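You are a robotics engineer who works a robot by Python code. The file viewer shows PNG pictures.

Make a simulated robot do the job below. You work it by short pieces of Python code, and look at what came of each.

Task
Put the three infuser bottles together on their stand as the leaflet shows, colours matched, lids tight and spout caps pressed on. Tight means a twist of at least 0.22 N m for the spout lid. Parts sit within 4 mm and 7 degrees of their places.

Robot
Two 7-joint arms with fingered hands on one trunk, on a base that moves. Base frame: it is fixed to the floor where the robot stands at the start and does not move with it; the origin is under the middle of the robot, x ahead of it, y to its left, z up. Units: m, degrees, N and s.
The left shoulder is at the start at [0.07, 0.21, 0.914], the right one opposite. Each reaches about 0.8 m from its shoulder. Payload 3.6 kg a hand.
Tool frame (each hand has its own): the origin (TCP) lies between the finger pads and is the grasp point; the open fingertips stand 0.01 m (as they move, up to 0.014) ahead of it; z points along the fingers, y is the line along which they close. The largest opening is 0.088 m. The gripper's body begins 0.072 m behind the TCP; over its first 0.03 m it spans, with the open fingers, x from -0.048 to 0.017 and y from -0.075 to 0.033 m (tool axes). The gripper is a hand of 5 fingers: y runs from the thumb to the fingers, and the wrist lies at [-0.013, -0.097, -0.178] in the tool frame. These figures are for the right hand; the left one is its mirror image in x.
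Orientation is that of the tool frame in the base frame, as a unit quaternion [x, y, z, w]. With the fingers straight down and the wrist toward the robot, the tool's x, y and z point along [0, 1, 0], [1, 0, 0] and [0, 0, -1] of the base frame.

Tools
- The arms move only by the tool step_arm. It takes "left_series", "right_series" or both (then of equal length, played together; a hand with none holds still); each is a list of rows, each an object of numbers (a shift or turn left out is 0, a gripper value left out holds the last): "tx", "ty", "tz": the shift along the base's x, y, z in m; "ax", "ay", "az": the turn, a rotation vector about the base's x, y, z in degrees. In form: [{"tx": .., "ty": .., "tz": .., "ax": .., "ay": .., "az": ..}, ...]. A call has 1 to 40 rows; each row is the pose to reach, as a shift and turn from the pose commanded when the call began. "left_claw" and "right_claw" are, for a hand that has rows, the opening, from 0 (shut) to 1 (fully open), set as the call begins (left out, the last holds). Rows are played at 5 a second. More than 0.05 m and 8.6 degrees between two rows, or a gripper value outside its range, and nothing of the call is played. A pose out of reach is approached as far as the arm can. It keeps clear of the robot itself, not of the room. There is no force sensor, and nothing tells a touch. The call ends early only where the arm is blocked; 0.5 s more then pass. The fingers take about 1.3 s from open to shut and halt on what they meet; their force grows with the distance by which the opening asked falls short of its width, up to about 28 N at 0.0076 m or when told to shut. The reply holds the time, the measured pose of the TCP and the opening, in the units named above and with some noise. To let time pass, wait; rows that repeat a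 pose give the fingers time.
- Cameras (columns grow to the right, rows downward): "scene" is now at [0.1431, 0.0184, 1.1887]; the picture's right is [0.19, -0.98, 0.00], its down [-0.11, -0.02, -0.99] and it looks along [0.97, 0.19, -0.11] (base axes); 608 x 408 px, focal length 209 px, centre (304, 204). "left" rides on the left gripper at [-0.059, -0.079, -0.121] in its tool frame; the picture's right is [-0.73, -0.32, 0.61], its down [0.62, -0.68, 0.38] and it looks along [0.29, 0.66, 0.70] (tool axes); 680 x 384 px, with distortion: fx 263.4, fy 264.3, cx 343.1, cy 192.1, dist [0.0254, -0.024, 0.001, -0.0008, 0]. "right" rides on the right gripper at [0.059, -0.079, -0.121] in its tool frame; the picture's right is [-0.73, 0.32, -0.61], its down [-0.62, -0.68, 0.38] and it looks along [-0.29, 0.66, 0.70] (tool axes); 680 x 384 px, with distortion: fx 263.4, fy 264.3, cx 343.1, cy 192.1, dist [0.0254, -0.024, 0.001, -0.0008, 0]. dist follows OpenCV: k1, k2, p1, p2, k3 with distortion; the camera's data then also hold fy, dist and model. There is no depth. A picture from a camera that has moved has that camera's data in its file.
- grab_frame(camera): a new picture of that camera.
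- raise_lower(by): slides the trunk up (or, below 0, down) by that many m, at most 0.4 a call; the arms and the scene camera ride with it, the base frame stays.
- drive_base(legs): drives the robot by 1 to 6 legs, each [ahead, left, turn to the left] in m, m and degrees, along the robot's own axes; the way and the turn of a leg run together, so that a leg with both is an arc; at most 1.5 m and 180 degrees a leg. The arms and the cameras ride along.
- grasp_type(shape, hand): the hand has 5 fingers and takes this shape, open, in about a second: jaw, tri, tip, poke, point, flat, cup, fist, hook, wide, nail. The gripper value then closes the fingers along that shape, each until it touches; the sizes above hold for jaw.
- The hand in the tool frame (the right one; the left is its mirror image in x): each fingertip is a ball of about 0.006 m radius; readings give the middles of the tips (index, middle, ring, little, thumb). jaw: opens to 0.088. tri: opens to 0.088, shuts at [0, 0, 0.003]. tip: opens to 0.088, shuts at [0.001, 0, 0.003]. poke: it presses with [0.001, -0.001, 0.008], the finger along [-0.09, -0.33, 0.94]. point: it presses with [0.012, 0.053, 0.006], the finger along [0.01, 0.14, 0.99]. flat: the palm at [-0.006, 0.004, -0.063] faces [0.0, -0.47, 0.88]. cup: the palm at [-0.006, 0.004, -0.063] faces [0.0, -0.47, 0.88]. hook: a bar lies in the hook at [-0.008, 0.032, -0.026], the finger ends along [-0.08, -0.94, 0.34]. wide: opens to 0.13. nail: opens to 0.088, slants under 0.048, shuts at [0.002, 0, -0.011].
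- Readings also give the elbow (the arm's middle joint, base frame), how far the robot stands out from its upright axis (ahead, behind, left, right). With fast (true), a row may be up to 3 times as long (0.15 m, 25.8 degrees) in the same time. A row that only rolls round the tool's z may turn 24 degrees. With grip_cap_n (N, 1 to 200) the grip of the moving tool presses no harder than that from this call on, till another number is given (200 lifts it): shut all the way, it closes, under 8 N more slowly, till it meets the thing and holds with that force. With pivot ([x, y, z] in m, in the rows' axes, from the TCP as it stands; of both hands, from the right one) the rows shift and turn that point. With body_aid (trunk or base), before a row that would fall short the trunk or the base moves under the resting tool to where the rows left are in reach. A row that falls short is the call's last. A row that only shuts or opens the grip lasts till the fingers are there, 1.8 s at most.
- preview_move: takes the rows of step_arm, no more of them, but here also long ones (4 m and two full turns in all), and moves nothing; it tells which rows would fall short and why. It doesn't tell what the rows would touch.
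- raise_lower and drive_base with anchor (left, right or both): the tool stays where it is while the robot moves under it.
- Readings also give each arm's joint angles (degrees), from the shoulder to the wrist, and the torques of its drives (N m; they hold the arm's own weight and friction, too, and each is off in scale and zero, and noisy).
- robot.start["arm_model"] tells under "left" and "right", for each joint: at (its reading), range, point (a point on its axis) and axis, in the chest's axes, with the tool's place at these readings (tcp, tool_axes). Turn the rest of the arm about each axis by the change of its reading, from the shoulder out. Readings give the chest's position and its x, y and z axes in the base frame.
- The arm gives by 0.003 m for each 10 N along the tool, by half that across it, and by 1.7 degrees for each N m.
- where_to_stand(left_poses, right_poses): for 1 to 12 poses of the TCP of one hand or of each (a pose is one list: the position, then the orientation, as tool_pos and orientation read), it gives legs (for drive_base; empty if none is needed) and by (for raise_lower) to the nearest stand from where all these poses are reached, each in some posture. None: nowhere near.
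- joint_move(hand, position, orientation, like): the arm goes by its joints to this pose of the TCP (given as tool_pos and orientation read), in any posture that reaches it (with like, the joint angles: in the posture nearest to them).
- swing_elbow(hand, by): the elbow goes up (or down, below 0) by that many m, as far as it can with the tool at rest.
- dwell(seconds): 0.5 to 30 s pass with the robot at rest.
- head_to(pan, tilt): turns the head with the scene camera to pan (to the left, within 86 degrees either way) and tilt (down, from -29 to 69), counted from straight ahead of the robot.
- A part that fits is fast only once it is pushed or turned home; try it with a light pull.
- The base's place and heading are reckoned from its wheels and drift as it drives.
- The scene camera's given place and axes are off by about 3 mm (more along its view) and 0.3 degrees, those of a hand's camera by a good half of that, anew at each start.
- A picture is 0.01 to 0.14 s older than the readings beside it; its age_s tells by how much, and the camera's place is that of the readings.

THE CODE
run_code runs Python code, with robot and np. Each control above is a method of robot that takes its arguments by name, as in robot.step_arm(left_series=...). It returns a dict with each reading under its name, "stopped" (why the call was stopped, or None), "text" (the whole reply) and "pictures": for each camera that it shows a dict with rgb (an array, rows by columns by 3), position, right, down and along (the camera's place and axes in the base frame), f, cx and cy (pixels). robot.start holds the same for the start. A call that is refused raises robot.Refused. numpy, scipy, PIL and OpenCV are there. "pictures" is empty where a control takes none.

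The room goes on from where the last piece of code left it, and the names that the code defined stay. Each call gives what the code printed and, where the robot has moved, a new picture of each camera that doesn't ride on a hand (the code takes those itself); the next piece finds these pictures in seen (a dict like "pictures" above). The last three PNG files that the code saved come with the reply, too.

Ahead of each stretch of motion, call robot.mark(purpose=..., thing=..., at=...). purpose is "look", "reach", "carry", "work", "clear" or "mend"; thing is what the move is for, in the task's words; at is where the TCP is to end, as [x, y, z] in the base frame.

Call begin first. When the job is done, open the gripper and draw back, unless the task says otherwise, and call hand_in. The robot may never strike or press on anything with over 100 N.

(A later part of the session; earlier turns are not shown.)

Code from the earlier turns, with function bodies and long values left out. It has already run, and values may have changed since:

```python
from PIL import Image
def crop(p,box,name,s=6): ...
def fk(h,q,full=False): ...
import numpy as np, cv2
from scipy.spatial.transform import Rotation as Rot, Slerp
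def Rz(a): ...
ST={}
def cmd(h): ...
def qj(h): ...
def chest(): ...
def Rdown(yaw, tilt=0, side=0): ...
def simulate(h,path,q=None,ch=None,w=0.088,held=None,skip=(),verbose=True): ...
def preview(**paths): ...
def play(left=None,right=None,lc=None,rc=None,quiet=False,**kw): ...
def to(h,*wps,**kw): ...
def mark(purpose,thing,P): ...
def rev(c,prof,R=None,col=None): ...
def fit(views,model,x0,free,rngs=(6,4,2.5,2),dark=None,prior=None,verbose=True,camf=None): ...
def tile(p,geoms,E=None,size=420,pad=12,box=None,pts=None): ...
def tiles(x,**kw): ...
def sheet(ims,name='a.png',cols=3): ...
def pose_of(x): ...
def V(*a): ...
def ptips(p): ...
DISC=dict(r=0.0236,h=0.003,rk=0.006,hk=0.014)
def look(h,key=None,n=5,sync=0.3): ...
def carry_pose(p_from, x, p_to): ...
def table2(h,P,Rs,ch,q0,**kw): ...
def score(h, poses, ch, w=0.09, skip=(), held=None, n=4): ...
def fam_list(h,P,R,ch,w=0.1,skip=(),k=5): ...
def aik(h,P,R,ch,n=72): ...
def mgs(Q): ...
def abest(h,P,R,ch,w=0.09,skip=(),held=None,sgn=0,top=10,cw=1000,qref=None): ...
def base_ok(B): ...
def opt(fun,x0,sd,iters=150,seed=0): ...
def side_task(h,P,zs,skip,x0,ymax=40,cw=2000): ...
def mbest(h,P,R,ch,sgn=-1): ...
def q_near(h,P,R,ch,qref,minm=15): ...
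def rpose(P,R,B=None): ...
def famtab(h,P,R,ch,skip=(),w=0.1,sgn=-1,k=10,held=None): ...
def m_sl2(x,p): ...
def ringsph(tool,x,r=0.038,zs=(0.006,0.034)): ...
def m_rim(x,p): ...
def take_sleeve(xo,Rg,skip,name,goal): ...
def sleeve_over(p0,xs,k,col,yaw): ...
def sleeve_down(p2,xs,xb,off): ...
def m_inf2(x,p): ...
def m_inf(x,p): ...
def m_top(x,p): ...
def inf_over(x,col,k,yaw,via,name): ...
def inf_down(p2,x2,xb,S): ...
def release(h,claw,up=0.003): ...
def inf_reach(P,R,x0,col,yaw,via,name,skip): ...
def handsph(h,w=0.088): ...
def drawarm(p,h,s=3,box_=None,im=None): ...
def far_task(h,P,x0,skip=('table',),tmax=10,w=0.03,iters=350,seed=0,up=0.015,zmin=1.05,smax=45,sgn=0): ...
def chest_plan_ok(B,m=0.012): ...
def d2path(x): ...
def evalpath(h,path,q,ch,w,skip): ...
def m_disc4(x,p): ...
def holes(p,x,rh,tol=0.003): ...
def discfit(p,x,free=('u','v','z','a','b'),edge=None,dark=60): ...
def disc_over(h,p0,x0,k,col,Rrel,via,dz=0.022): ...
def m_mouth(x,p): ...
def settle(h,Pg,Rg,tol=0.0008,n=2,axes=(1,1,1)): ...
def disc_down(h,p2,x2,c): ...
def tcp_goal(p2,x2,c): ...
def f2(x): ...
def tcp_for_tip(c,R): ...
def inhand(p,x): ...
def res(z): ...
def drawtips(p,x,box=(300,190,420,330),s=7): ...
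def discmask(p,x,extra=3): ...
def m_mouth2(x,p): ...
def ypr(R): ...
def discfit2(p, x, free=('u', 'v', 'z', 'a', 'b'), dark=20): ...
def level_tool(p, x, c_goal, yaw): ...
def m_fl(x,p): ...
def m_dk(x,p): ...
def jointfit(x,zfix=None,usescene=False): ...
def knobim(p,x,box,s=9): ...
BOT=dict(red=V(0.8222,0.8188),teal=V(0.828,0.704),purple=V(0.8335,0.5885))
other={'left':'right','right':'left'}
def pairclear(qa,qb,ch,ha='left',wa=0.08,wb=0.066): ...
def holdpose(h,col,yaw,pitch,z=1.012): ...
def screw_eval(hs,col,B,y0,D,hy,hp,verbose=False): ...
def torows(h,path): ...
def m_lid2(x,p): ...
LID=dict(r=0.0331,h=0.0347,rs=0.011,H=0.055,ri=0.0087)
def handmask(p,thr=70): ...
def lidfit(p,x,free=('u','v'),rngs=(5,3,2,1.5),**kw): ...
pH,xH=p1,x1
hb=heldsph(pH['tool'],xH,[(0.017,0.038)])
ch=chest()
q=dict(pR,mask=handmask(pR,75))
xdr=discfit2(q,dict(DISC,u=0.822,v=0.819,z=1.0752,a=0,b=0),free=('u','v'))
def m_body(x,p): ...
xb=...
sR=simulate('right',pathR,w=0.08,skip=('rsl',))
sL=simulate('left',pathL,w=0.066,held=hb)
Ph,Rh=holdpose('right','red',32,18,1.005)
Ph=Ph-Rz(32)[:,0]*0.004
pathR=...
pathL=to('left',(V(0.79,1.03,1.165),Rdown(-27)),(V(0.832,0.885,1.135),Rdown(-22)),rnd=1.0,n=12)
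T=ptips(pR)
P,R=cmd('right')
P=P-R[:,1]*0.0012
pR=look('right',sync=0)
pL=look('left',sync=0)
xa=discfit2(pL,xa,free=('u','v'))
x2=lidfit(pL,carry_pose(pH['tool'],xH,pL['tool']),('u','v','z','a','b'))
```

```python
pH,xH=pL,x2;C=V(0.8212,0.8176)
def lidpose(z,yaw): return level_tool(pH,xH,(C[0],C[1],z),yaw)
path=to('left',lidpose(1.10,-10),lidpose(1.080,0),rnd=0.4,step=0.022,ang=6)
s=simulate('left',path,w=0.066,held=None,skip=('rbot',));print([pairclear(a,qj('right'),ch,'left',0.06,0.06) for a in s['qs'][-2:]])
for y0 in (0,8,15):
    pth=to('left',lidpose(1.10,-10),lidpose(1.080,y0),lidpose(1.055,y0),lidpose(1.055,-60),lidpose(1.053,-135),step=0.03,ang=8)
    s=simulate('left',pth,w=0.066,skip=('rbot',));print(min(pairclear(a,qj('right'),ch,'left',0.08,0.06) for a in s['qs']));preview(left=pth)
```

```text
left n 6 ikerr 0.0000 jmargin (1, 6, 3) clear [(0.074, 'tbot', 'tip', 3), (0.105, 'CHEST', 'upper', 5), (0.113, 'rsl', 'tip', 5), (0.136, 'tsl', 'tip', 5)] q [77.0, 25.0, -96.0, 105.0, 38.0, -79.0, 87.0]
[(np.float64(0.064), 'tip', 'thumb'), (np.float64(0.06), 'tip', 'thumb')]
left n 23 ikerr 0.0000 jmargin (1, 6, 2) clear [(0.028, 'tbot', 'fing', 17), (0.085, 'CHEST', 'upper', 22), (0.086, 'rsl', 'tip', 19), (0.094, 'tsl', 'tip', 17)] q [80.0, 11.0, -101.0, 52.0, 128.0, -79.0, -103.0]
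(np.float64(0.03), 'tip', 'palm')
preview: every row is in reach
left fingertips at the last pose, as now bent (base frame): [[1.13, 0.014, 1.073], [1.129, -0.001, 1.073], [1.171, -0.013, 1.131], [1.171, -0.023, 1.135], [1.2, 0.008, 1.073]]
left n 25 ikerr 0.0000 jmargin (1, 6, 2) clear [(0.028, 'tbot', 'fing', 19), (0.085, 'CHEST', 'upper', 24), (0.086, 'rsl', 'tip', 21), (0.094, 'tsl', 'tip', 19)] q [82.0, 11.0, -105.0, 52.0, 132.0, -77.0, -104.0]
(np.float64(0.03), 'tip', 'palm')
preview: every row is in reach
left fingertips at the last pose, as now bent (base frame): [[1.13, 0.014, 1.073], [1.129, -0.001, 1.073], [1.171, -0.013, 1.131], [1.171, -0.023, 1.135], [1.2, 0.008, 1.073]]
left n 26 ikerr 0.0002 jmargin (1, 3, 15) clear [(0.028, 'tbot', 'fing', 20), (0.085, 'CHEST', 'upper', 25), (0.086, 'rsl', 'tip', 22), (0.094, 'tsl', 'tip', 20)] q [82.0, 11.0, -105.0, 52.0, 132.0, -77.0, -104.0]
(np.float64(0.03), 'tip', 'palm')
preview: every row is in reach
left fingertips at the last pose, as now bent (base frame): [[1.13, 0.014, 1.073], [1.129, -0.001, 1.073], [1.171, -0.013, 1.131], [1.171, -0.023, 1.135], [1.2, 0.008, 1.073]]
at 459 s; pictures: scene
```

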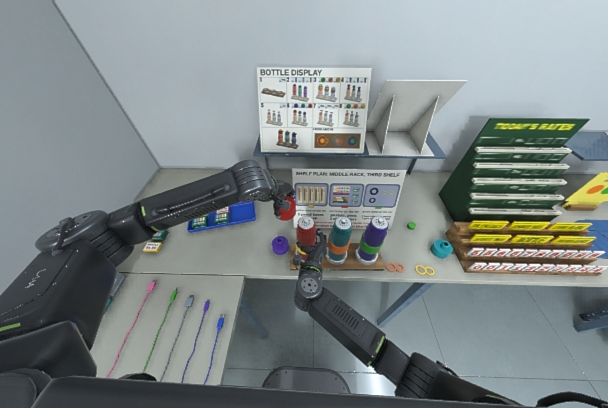

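```python
mark('carry','red spout lid',lidpose(1.056,0)[0])
P,R=cmd('left');off=0.5*(P-pL['tool'][0])
path=[(a+off,b) for a,b in [lidpose(1.10,-12),lidpose(1.081,-4)]]
play(left=to('left',*path,rnd=0.4,step=0.022,ang=6))
pL=look('left',sync=0);pR=look('right',sync=0)
x3=lidfit(pL,carry_pose(pH['tool'],xH,pL['tool']),('u','v','z','a','b'));print(inhand(pL,x3))
def m_side(x,p):
    c,R=pose_of(x);return [rev(c,[(x['r'],0),(x['r'],x['h']),(x['rs'],x['h']+1e-4),(x['rs'],x['H'])],R,x['col'])]
xR=fit([dict(pR,mask=handmask(pR))],m_side,x3,['u','v','z'],rngs=(5,3,2))
def m_neck(x,p): return [rev((x['u'],x['v'],0),[(x['rf'],1.0655),(x['rf'],1.0745)],None,x['col']),rev((x['u'],x['v'],0),[(x['rb'],1.005),(x['rb'],1.03)],None,x['col'])]
xN=fit([dict(pR,mask=handmask(pR))],m_neck,dict(u=0.823,v=0.818,rf=0.027,rb=0.033,col='red'),['u','v'],rngs=(5,3,2))
sheet(tiles(x3,size=500)+[tile(pR,xR['_g'][0]+xN['_g'][0],xR['_E'][0]+xN['_E'][0],size=500)]);crop(pR,(100,0,420,260),'b.png',4)
```

```text
left at [0.8184 0.8186 1.1049] err mm [-2.2 -0.5  1.2] deg [-0.2  0.1  0. ] w 0.0558 q [73.0, 26.0, -91.0, 106.0, 36.0, -80.0, 81.0]
{'u': 0.8193, 'v': 0.8172, 'z': 1.0832, 'a': -0.776, 'b': 0.4534} sd [0.0002, 0.0001, 0.0002, 0.2088, 0.1882] n [223] med px 0.26
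(array([-1.4,  0.6, 22. ]), array([ 0.022,  0.008, -1.   ]))
{'u': 0.8202, 'v': 0.8172, 'z': 1.084} sd [0.0001, 0.0, 0.0] n [391] med px 0.32
{'u': 0.8303, 'v': 0.818} sd [0.0002, 0.0001] n [155] med px 0.50
at 461 s; pictures: scene, a.png, b.png
```

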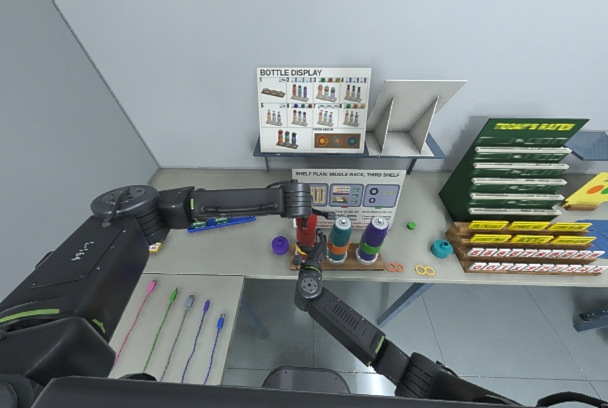

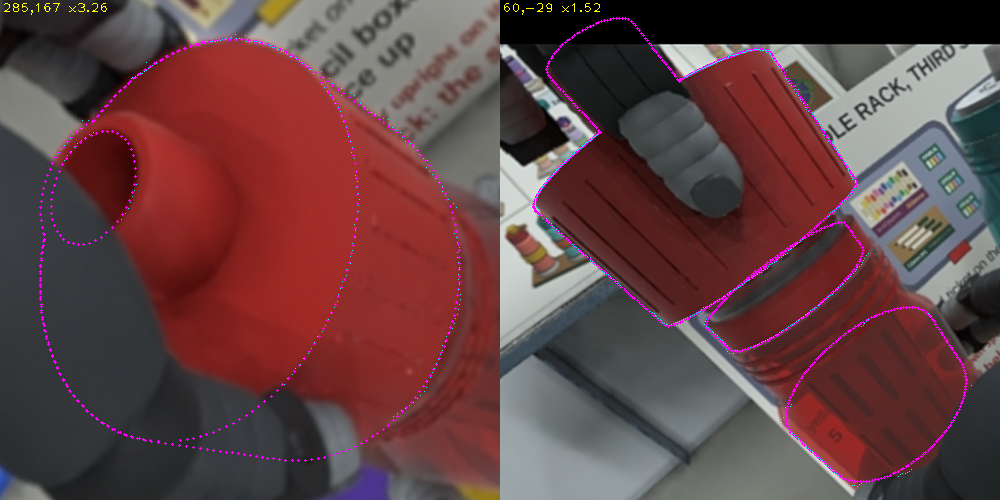

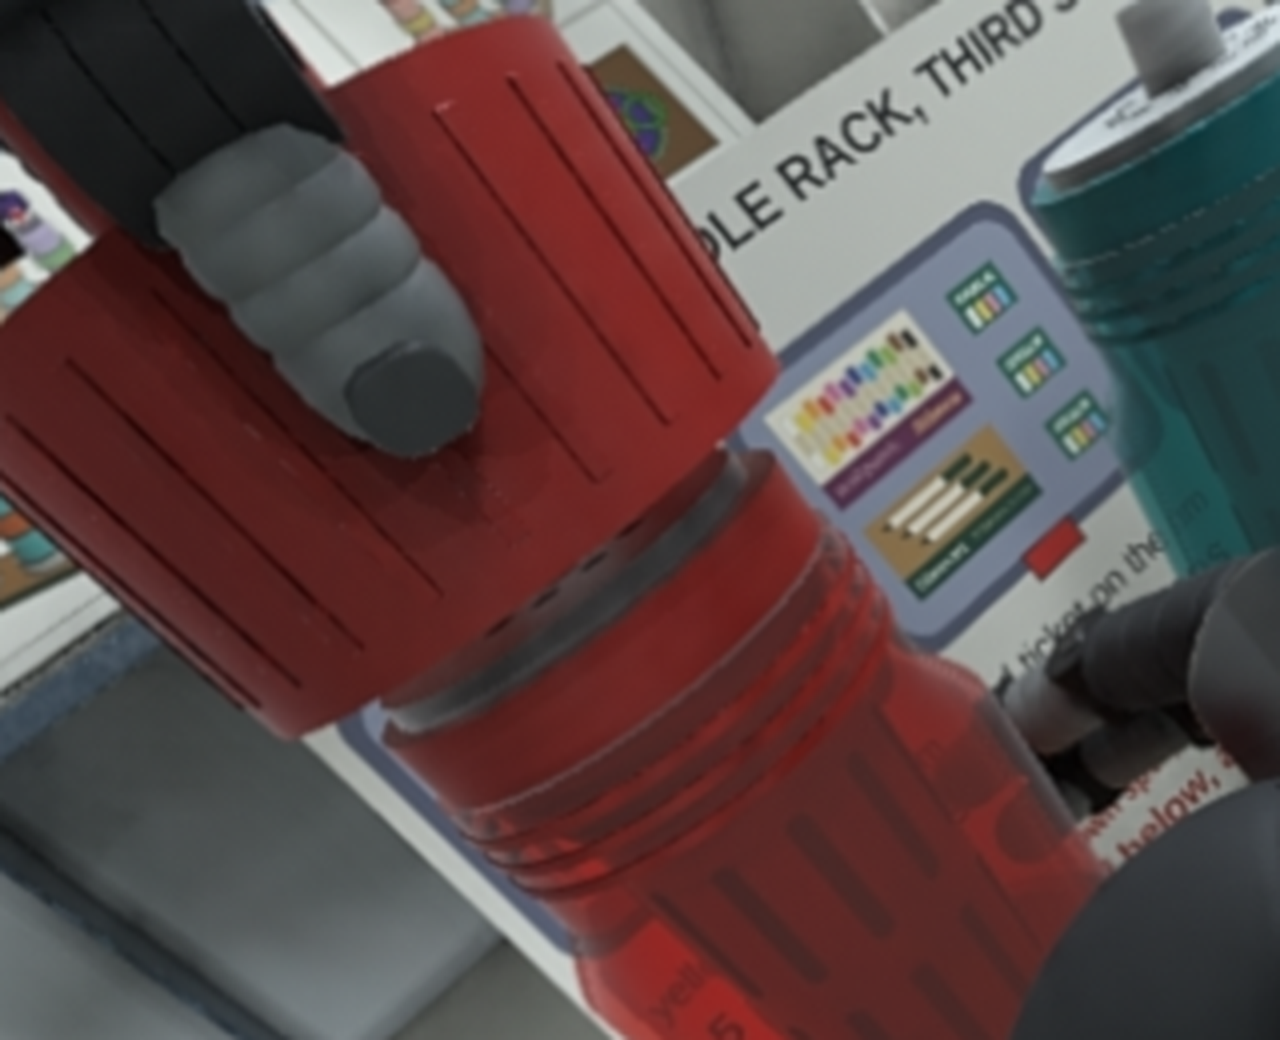

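```python
pH,xH=pL,x3
def lidfree(p): 
    x=carry_pose(pH['tool'],xH,p['tool']);return V(x['u'],x['v'],x['z']).round(4)
def lidcmd(z,yaw,p):
    Pt,Rt=lidpose(z,yaw);P,R=cmd('left');return Pt+(P-p['tool'][0]),Rt
P,R=cmd('left');d=V(0.0015,0,0);Rl=lidpose(1.07,-2)[1]
play(left=[(P+d-[0,0,z],Rl) for z in (0.005,0.011,0.017,0.021)])
pL=look('left',sync=0);print(lidfree(pL),ST['left_joint torques'],ST['right_joint torques'])
pR=look('right',sync=0);crop(pR,(100,0,420,260),'b.png',3)
```

```text
left at [0.8216 0.8193 1.0831] err mm [-0.6  0.2  0.4] deg [0.1 0.1 0.1] w 0.056 q [77.0, 24.0, -99.0, 104.0, 37.0, -76.0, 88.0]
[0.8214 0.8179 1.0604] [10.24, 0.63, 5.4, 0.9, -0.43, -0.12, -0.06] [6.12, -2.99, 1.45, 4.74, -0.76, 0.1, 0.04]
at 462 s; pictures: scene, b.png
```

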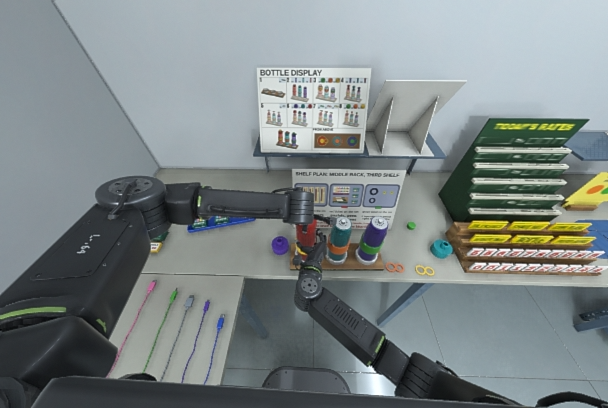

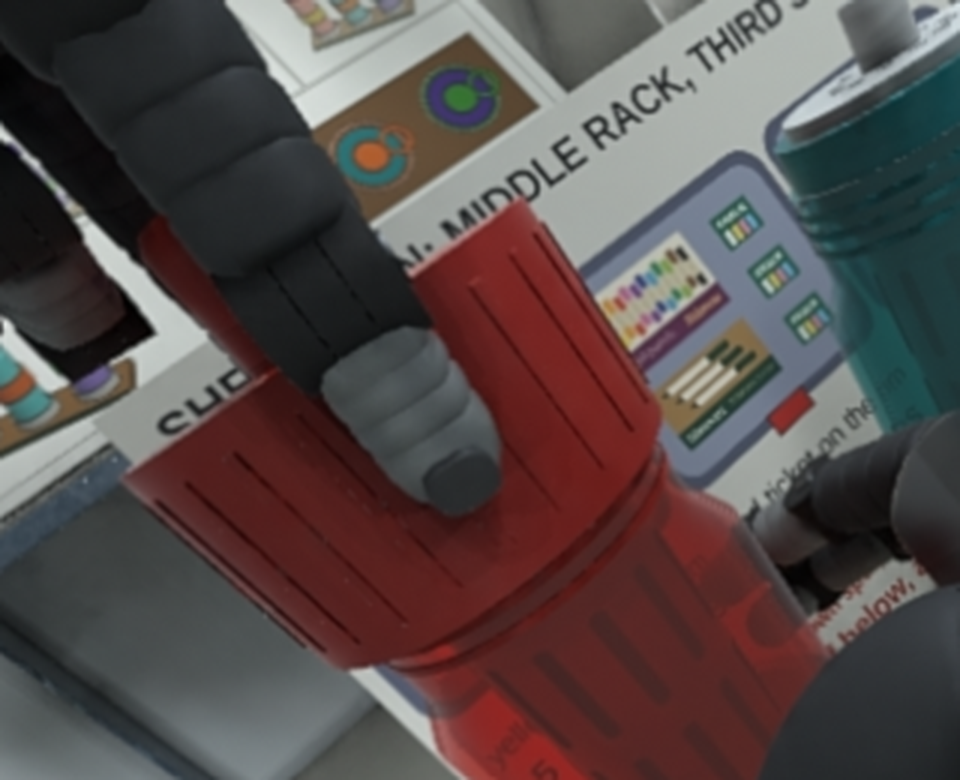

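```python
def jac(h,q,ch_=None):
    ch_=ch_ or chest();p,r,pts,axs=fk(h,q,True);return np.vstack([ch_[1]@np.cross(axs,p-pts).T,ch_[1]@axs.T])
def tq(h): return np.array(ST[h+'_joint torques'])
J=jac('left',qj('left'));print('tau per 10N up',(-J.T@V(0,0,10,0,0,0)).round(2),' per 0.3Nm resisting cw',(-J.T@V(0,0,0,0,0,0.3)).round(2))
Jr=jac('right',qj('right'));print('right tau per 0.3Nm cw on bottle',(-Jr.T@V(0,0,0,0,0,-0.3)).round(2))
t0=tq('left');e0=pL['tool'][0][2]-cmd('left')[0][2]
for i in range(4):
    P,R=cmd('left');play(left=[(P-[0,0,0.0035],R)],quiet=True);pL=look('left',sync=0,n=2)
    e=pL['tool'][0][2]-cmd('left')[0][2]-e0;print(lidfree(pL),'lag mm %.1f'%(e*1000),(tq('left')-t0).round(2),tq('right'))
    if e>0.0017 or abs(tq('left')[5]-t0[5])>0.35:break
pR=look('right',sync=0);crop(pR,(100,0,420,260),'b.png',3)
```

```text
tau per 10N up [-4.5   0.41 -3.53 -0.56  0.94 -0.08 -0.07]  per 0.3Nm resisting cw [ 0.   -0.29 -0.06  0.28 -0.06  0.18 -0.24]
right tau per 0.3Nm cw on bottle [-0.   -0.05 -0.29  0.06 -0.02 -0.29 -0.07]
[0.8213 0.8175 1.0559] lag mm -1.1 [ 0.77 -1.04  0.18 -0.33 -0.06  0.09  0.11] [ 5.18 -2.77  1.08  5.19 -0.62 -0.02 -0.01]
[0.8218 0.8174 1.0555] lag mm 2.1 [-0.71 -0.16 -0.59 -0.55  0.15  0.02  0.01] [ 6.2  -3.78  0.76  4.95 -0.65 -0.04 -0.03]
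at 463 s; pictures: scene, b.png
```

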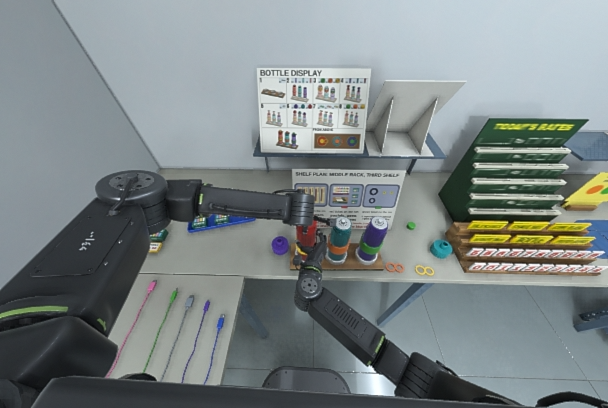

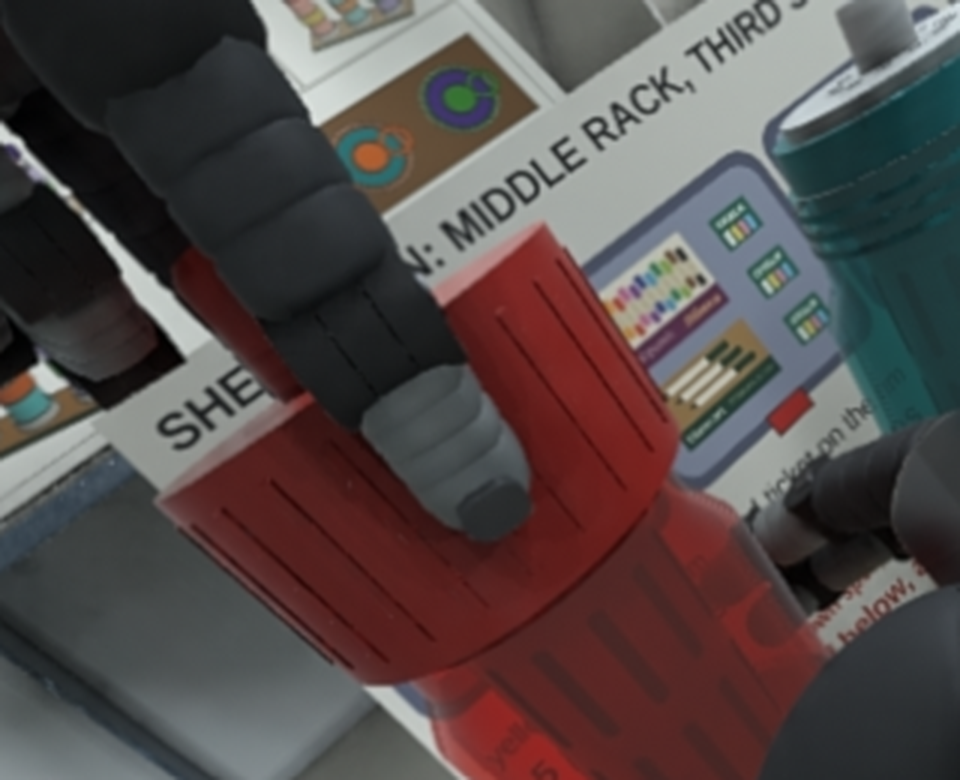

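```python
def stroke(h,Cax,ax_t,dyaw,dz=0.0,step=7.8,last=0.5):
    # turn about the vertical through Cax; ax_t: the lid's axis in the tool (x,y)
    P0,R0=cmd(h);n=int(np.ceil(abs(dyaw)/step+0.9));v=np.ones(n);v[0]=0.6;v[-1]=last;t=np.cumsum(v)/v.sum();out=[]
    nom=lambda R:V(Cax[0],Cax[1],0)-R@V(ax_t[0],ax_t[1],0)*[1,1,0]
    off=(P0-nom(R0))*[1,1,0]
    for s in t:
        R=Rz(dyaw*s)@R0;out.append((nom(R)+off*max(0,1-2*s)+V(0,0,P0[2]+dz*s),R))
    return out
def report(h,p):
    P,R=cmd(h);print('yaw',ypr(p['tool'][1]),'lag deg',np.degrees(Rot.from_matrix(p['tool'][1]@R.T).as_rotvec()).round(2),'mm',((p['tool'][0]-P)*1000).round(1),'z',p['tool'][0][2].round(4),'w',ST[h+'_width'],'tq',tq(h),tq(other[h]))
axt=inhand(pH,xH)[0][:2]/1000;C=V(0.8215,0.8176);print(axt)
mark('work','red spout lid',cmd('left')[0])
pR0=pR;pL0=pL
play(left=stroke('left',C,axt,-122,-0.0005),grip_cap_n=18)
pL=look('left',sync=0);pR=look('right',sync=0);report('left',pL)
x4=lidfit(pL,carry_pose(pH['tool'],xH,pL['tool']),('u','v','z','a','b'));print(inhand(pL,x4))
def two(pa,pb,box,s=3,name='b.png'):
    Image.fromarray(np.hstack([cv2.resize(np.clip(p['rgb'][box[1]:box[3],box[0]:box[2]]*1.35,0,255).astype(np.uint8),None,fx=s,fy=s,interpolation=cv2.INTER_CUBIC) for p in (pa,pb)])).save(name)
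two(pR0,pR,(130,50,390,310));two(pL0,pL,(290,170,440,320),4,'a.png')
```

```text
[-0.0014  0.0006]
left at [0.8235 0.8167 1.0759] err mm [ 0.5 -0.6  0.7] deg [-0.5  0.1  0.2] w 0.0524 q [77.0, 18.0, -95.0, 61.0, 122.0, -72.0, -90.0]
yaw [-123.7    0.8    1.4] lag deg [-0.35  0.13  0.24] mm [0.8 0.5 0.5] z 1.0756 w 0.0524 tq [11.17 -1.2   4.37  0.71  0.35  0.3  -0.07] [ 6.   -3.76  0.5   5.25 -0.78 -0.51 -0.03]
{'u': 0.8226, 'v': 0.8211, 'z': 1.0549, 'a': 2.3999, 'b': 0.7721} sd [0.0002, 0.0009, 0.0006, 0.6091, 0.2968] n [92] med px 0.12
(array([-3.3, -2.4, 20.7]), array([ 0.058,  0.042, -0.997]))
at 467 s; pictures: scene, b.png, a.png
```

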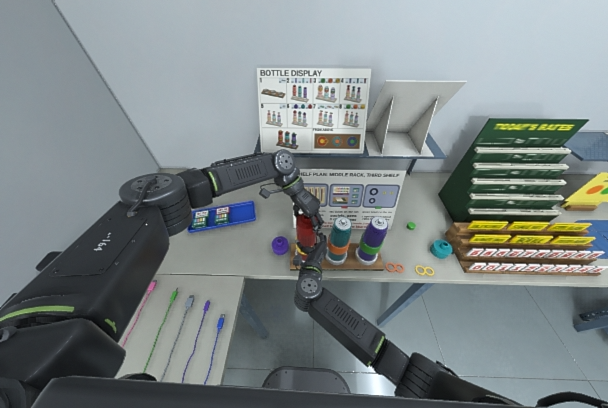

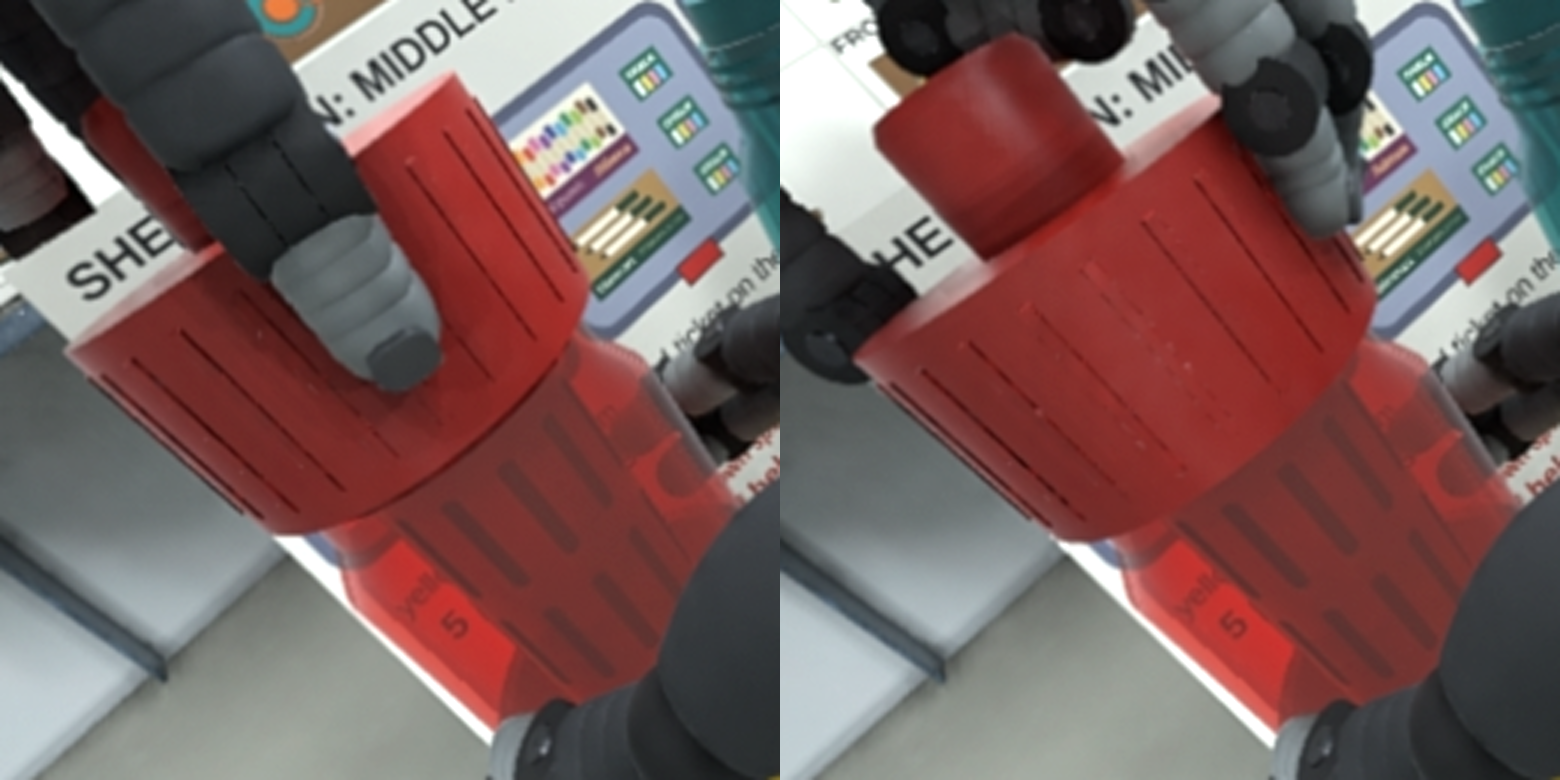

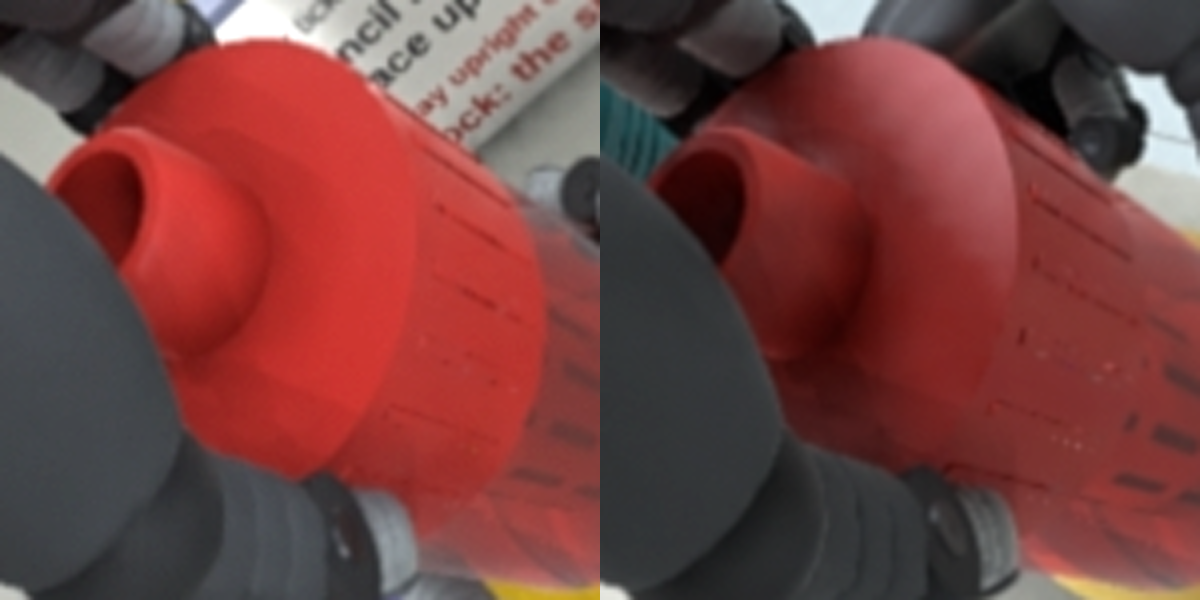

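```python
def sidefit(p,x0,free=('u','v','z'),verbose=True):
    return fit([dict(p,mask=handmask(p))],m_side,{k:v for k,v in x0.items() if k[0]!='_'},list(free),rngs=(4,3,2),verbose=verbose)
XS=dict(LID,u=0.822,v=0.8175,z=1.056,col='red',a=0,b=0)
xs0=sidefit(pR0,XS,('v','z'));xs1=sidefit(pR,XS,('v','z'))
def rewind(h,Cax,y1,z,claw=0.96):
    P,R=cmd(h);play(**{h:[(P,R)],h[0]+'c':claw},quiet=True)
    y0=ypr(R)[0];ax=V(AXT[0]*(1 if h=='left' else -1),AXT[1],0)
    wps=[(V(Cax[0],Cax[1],z)-Rdown(y)@ax,Rdown(y)) for y in np.linspace(y0,y1,7)[1:]]
    play(**{h:to(h,*wps,ang=12)},fast=True)
AXT=V(-0.0005,0.0008)
rewind('left',C,3,1.0745)
pL1=look('left',sync=0);report('left',pL1);t_free=tq('left')
pR1=look('right',sync=0);xs2=sidefit(pR1,XS,('v','z'))
x5=lidfit(pL1,dict(XS,z=1.0545),('u','v'));print(inhand(pL1,x5))
two(pR,pR1,(130,50,390,310))
```

```text
{'v': 0.8171, 'z': 1.0557} sd [0.0001, 0.0001] n [252] med px 1.01
{'v': 0.8182, 'z': 1.0562} sd [0.0001, 0.0] n [212] med px 0.62
left at [0.8205 0.8179 1.0744] err mm [-0.1 -0.2 -0.1] deg [ 0.   0.1 -0.1] w 0.0799 q [84.0, 21.0, -109.0, 102.0, 41.0, -73.0, 100.0]
yaw [ 2.9 -0.1  0.1] lag deg [ 0.07  0.06 -0.13] mm [ 0.5 -0.4 -0.1] z 1.0744 w 0.0799 tq [10.46 -0.39  5.16  0.13 -0.27 -0.11 -0.04] [ 6.65 -3.63  1.49  5.84 -0.87 -0.09  0.06]
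{'v': 0.8189, 'z': 1.0566} sd [0.0, 0.0] n [178] med px 0.29
{'u': 0.8224, 'v': 0.8169} sd [0.0001, 0.0001] n [187] med px 0.25
(array([-0.8,  1.3, 19.9]), array([ 0.001, -0.001, -1.   ]))
at 473 s; pictures: scene, b.png
```

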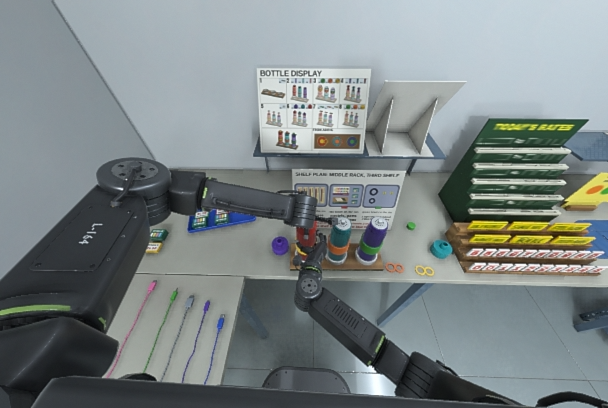

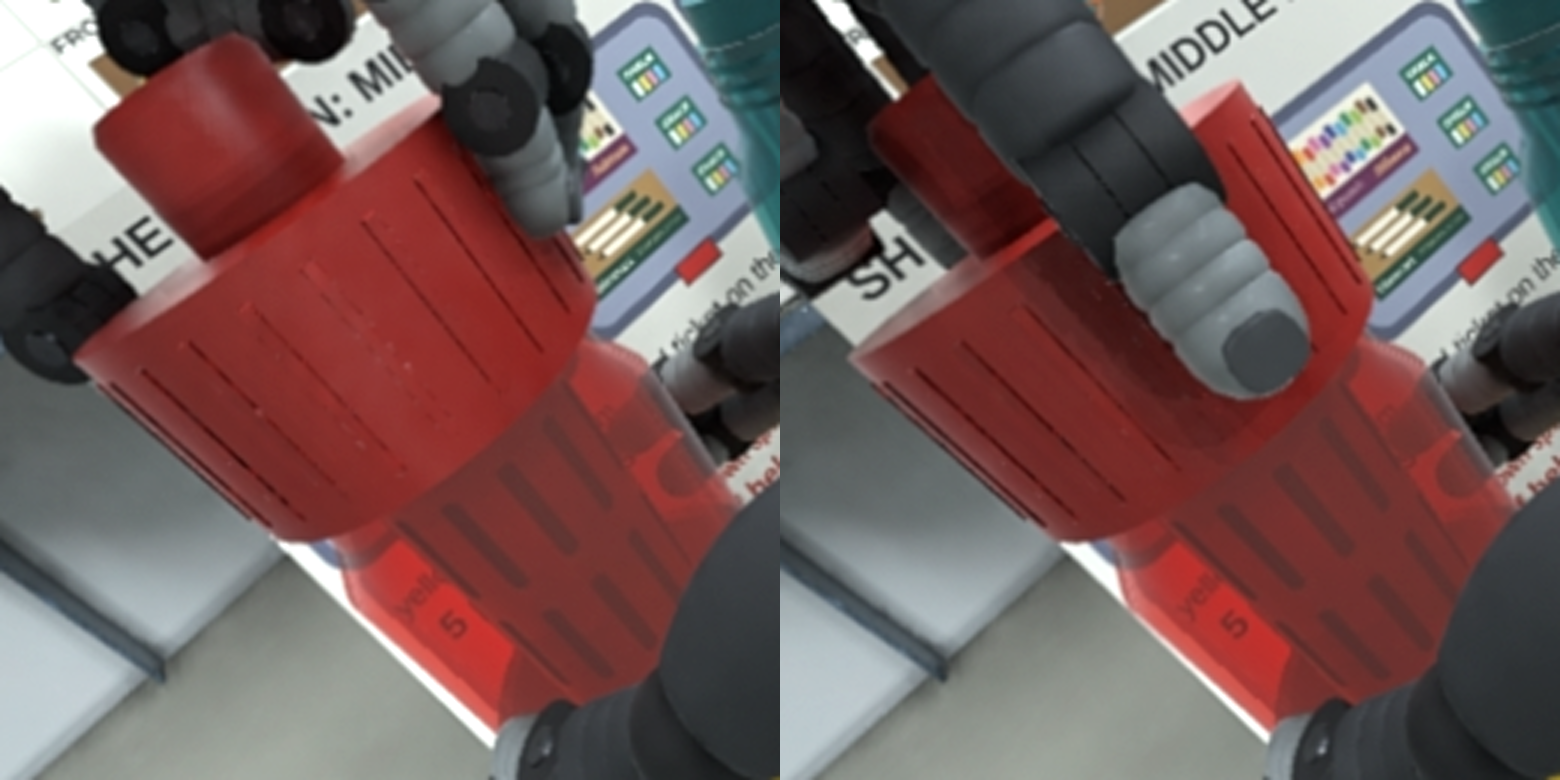

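```python
C=V(0.8218,0.8173)
P,R=cmd('left');play(left=[(P,R)],lc=0,grip_cap_n=12)
pL0=look('left',sync=0);pR0=look('right',sync=0);report('left',pL0)
play(left=stroke('left',C,AXT,-126,-0.0012))
pL=look('left',sync=0);pR=look('right',sync=0);report('left',pL)
two(pR0,pR,(130,50,390,310));two(pL0,pL,(290,170,440,320),4,'a.png')
```

```text
left at [0.8208 0.8182 1.0743] err mm [ 0.2  0.1 -0.2] deg [ 0.3  0.1 -0.1] w 0.0575 q [84.0, 21.0, -109.0, 102.0, 41.0, -73.0, 99.0]
yaw [ 2.8 -0.   0.2] lag deg [ 0.16  0.04 -0.23] mm [ 0.8 -0.1 -0.2] z 1.0743 w 0.0575 tq [10.1  -0.31  5.33  0.93 -0.21  0.01  0.03] [ 7.36 -3.8   1.76  5.76 -0.96 -0.12  0.09]
left at [0.8204 0.818  1.0748] err mm [-2.3  0.3  1.5] deg [-0.2  0.2  0.2] w 0.058 q [79.0, 17.0, -100.0, 61.0, 126.0, -70.0, -90.0]
yaw [-122.9    0.4   -0. ] lag deg [-0.32  0.25  0.07] mm [-1.7 -0.9  0.3] z 1.0736 w 0.058 tq [11.65 -0.89  4.4   0.81  0.56 -0.61 -0.07] [ 6.2  -3.27  1.39  5.29 -0.56 -0.13  0.04]
at 479 s; pictures: scene, b.png, a.png
```

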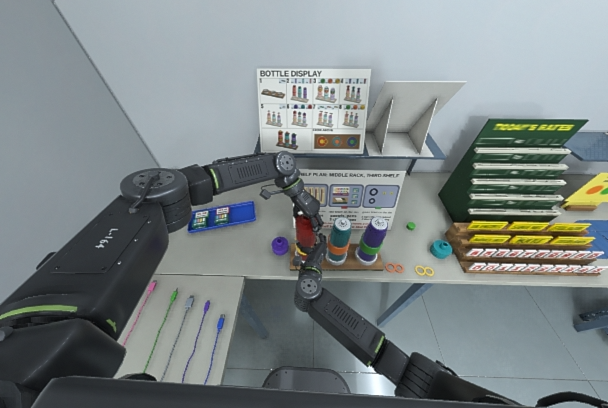

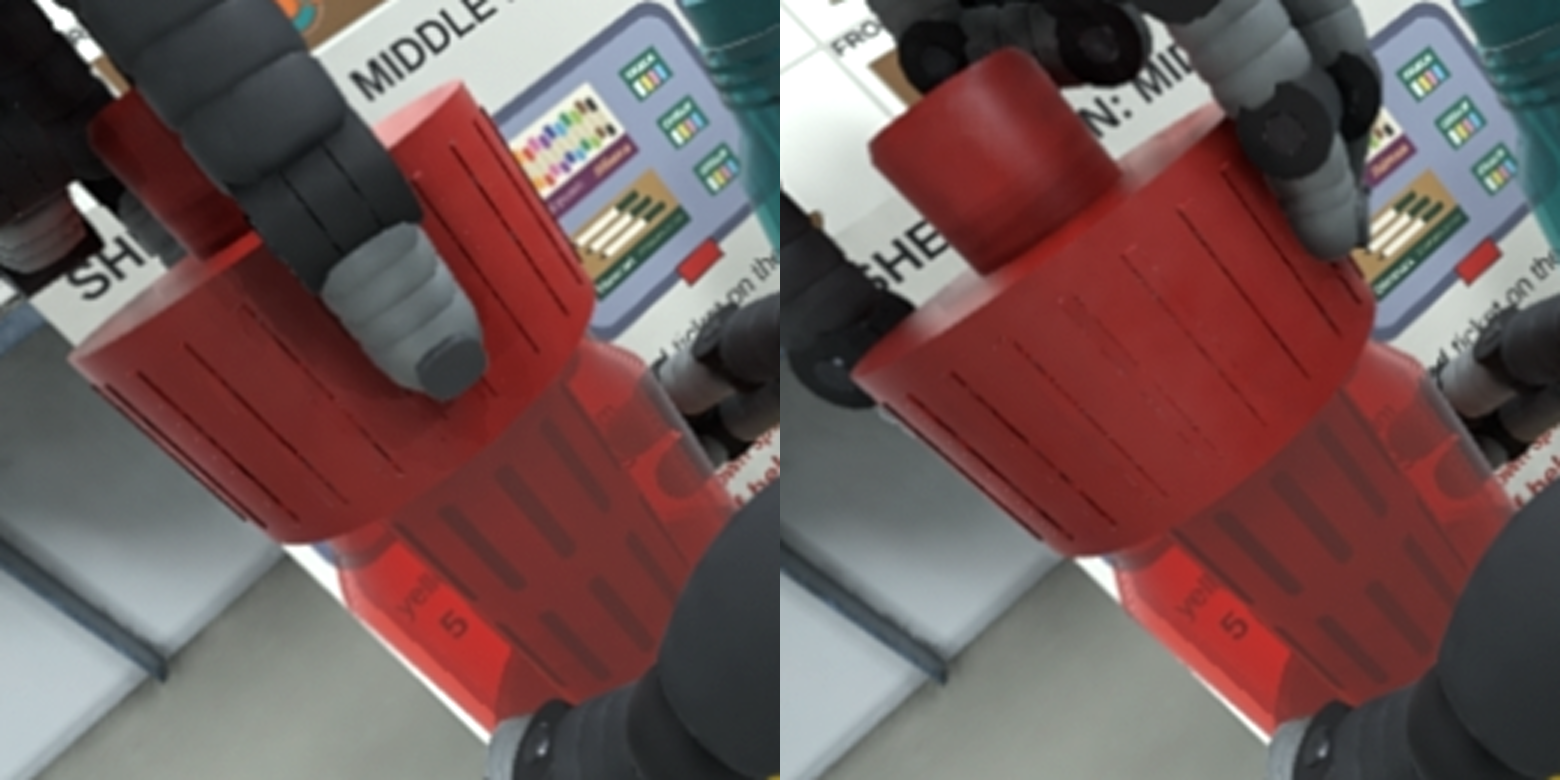

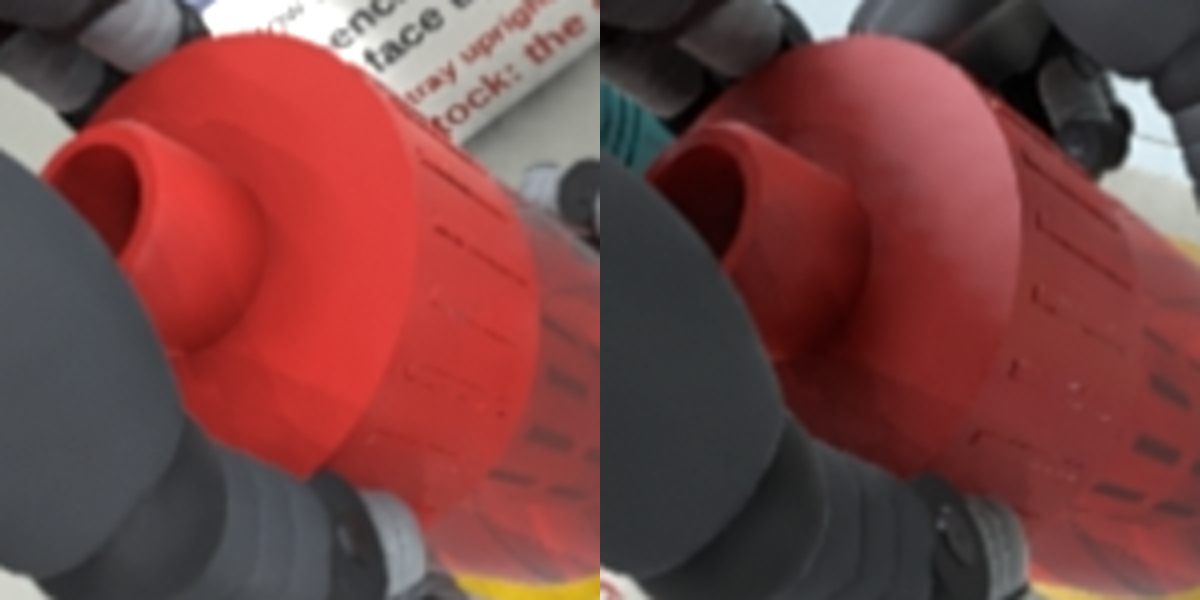

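```python
def twist(h):
    J=jac(h,qj(h));return J[5,6]
def turn_until(h,Cax,total,piece=42,lim=0.25,base=0.0):
    done=0
    while done<total-1:
        a=min(piece,total-done);play(**{h:stroke(h,Cax,AXT*[1 if h=='left' else -1,1],-a,-0.0035*a/360,last=0.7)},quiet=True);done+=a
        p=look(h,sync=0,n=2);print(done,'k7 %.2f'%twist(h),end=' ');report(h,p)
        if abs(tq(h)[6]-base)>lim:return done,True
    return done,False
rewind('left',C,3,1.0735)
P,R=cmd('left');play(left=[(P,R)],lc=0,grip_cap_n=12,quiet=True)
pL0=look('left',sync=0);pR0=look('right',sync=0);report('left',pL0)
print(turn_until('left',C,126))
pL=look('left',sync=0);pR=look('right',sync=0)
two(pR0,pR,(130,50,390,310));two(pL0,pL,(290,170,440,320),4,'a.png')
```

```text
left at [0.8194 0.8168 1.0729] err mm [-1.6 -1.  -0.6] deg [ 0.   0.1 -0.1] w 0.0805 q [87.0, 20.0, -112.0, 103.0, 42.0, -71.0, 101.0]
yaw [ 2.8 -0.2  0.2] lag deg [ 0.2   0.21 -0.19] mm [-2.7  1.  -0.7] z 1.0728 w 0.0643 tq [10.59  0.22  5.38 -0.31 -0.39 -0.03 -0.02] [ 5.58 -3.49  0.77  5.51 -0.84 -0.17  0.12]
42 k7 0.80 yaw [-39.   -0.1  -0.1] lag deg [-0.01  0.17 -0.03] mm [-0.7  2.5  0.4] z 1.0735 w 0.0621 tq [11.28 -0.85  6.22 -0.02 -0.25  0.98  0.01] [ 6.46 -4.75  0.11  5.26 -0.7  -0.72  0.03]
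84 k7 0.80 yaw [-81.    0.3  -0.1] lag deg [-0.31  0.08  0.02] mm [-0.4  1.1 -0.3] z 1.0724 w 0.0621 tq [10.74 -1.17  6.72  0.87  0.56  0.96  0.01] [ 7.08 -5.07  0.36  5.07 -0.74 -0.82 -0.01]
126 k7 0.80 yaw [-123.     0.3   -0. ] lag deg [-0.21  0.18  0.  ] mm [-1.6 -0.1  0.4] z 1.0727 w 0.0622 tq [11.4  -1.88  5.17  1.16  0.9  -0.25 -0.06] [ 6.65 -4.19  0.87  5.11 -0.74 -0.75 -0.02]
(126, False)
at 490 s; pictures: scene, b.png, a.png
```

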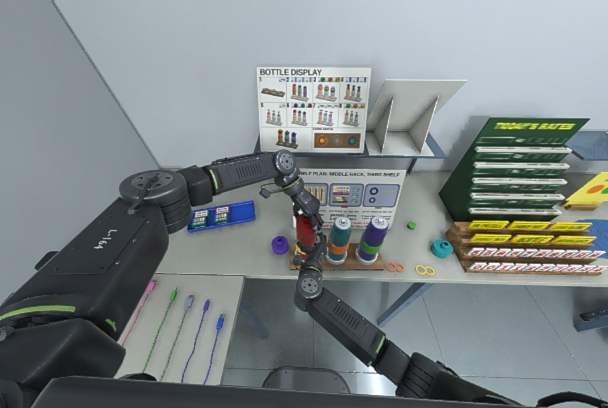

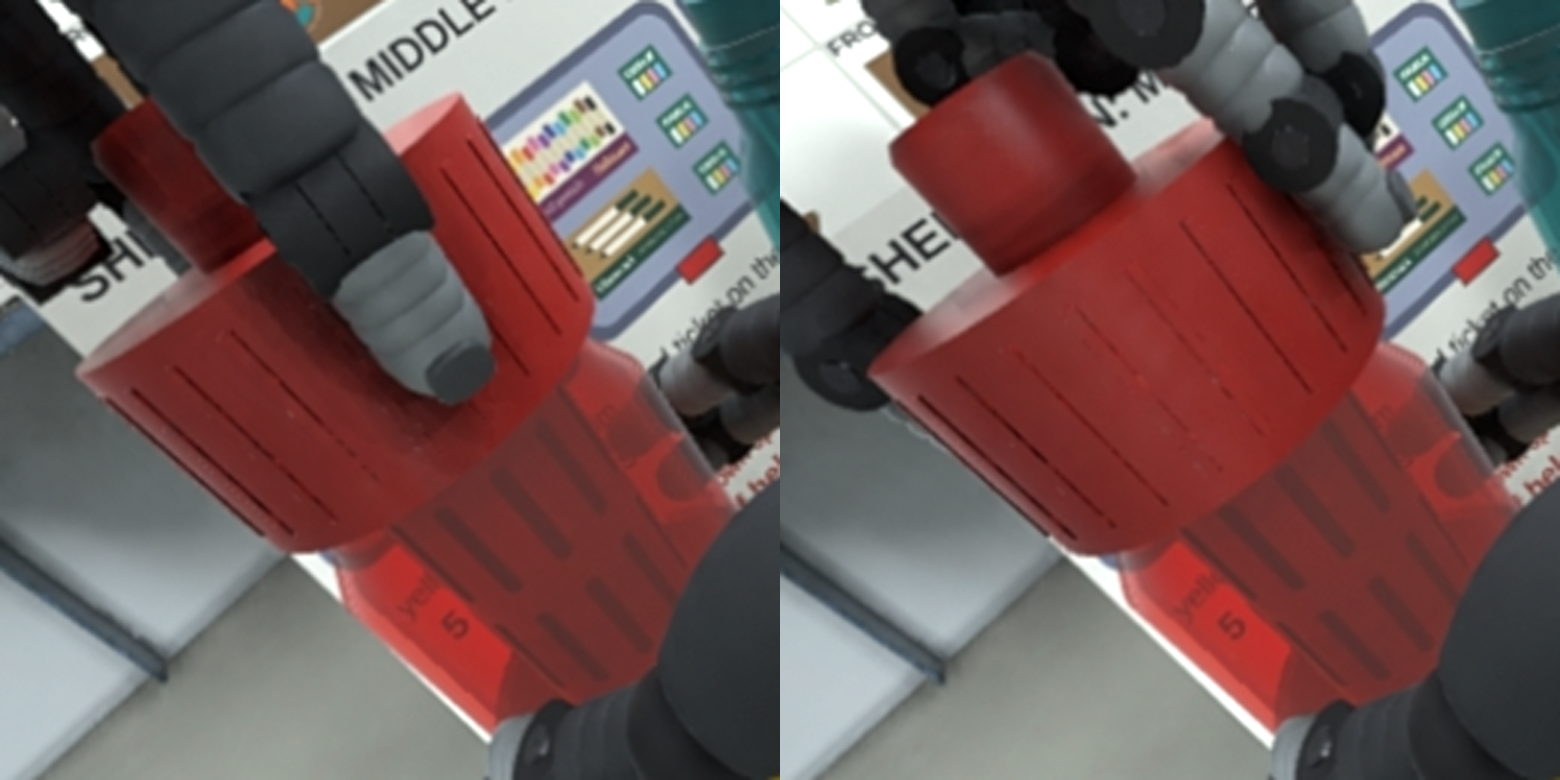

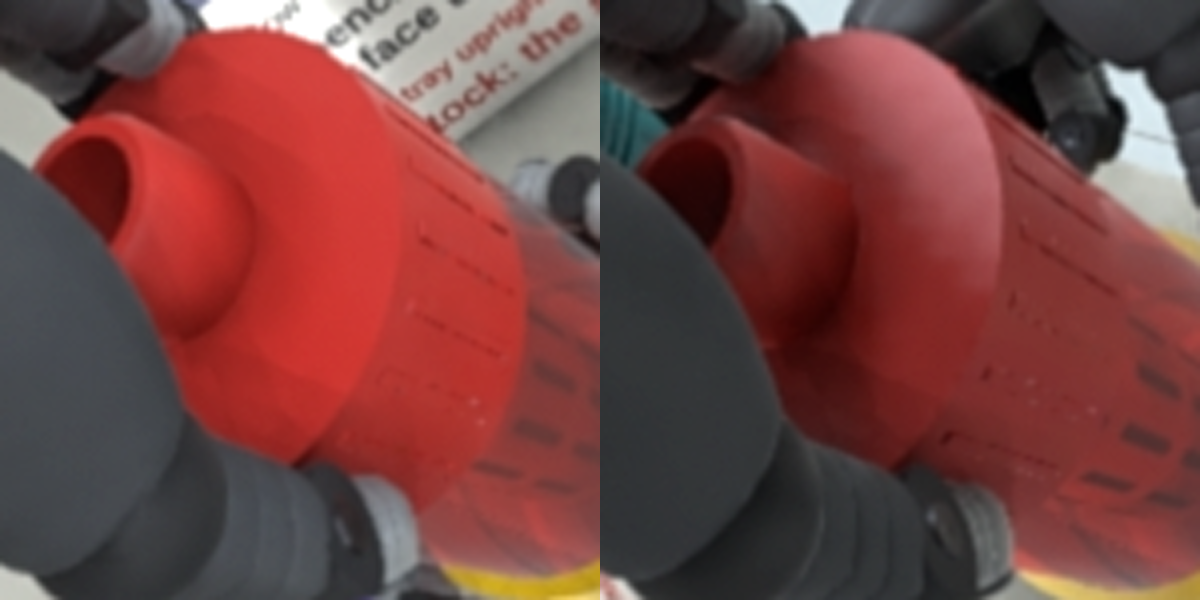

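```python
rewind('left',C,3,1.0745)
pL1=look('left',sync=0);pR1=look('right',sync=0)
x5=lidfit(pL1,dict(XS,z=1.0525),('u','v','z'));print(inhand(pL1,x5))
xs=sidefit(pR1,XS,('u','v','z'))
sheet(tiles(x5,size=500)+tiles(xs,size=500))
```

```text
left at [0.8217 0.8169 1.0741] err mm [ 0.8 -0.8 -0.4] deg [0.  0.  0.1] w 0.0801 q [86.0, 21.0, -111.0, 103.0, 41.0, -72.0, 101.0]
{'u': 0.8227, 'v': 0.8186, 'z': 1.0507} sd [0.0001, 0.0001, 0.0002] n [197] med px 0.24
(array([ 0.2,  2. , 22.6]), array([-0.   ,  0.001, -1.   ]))
{'u': 0.8215, 'v': 0.8189, 'z': 1.0522} sd [0.0002, 0.0, 0.0001] n [187] med px 0.29
at 495 s; pictures: scene, a.png
```

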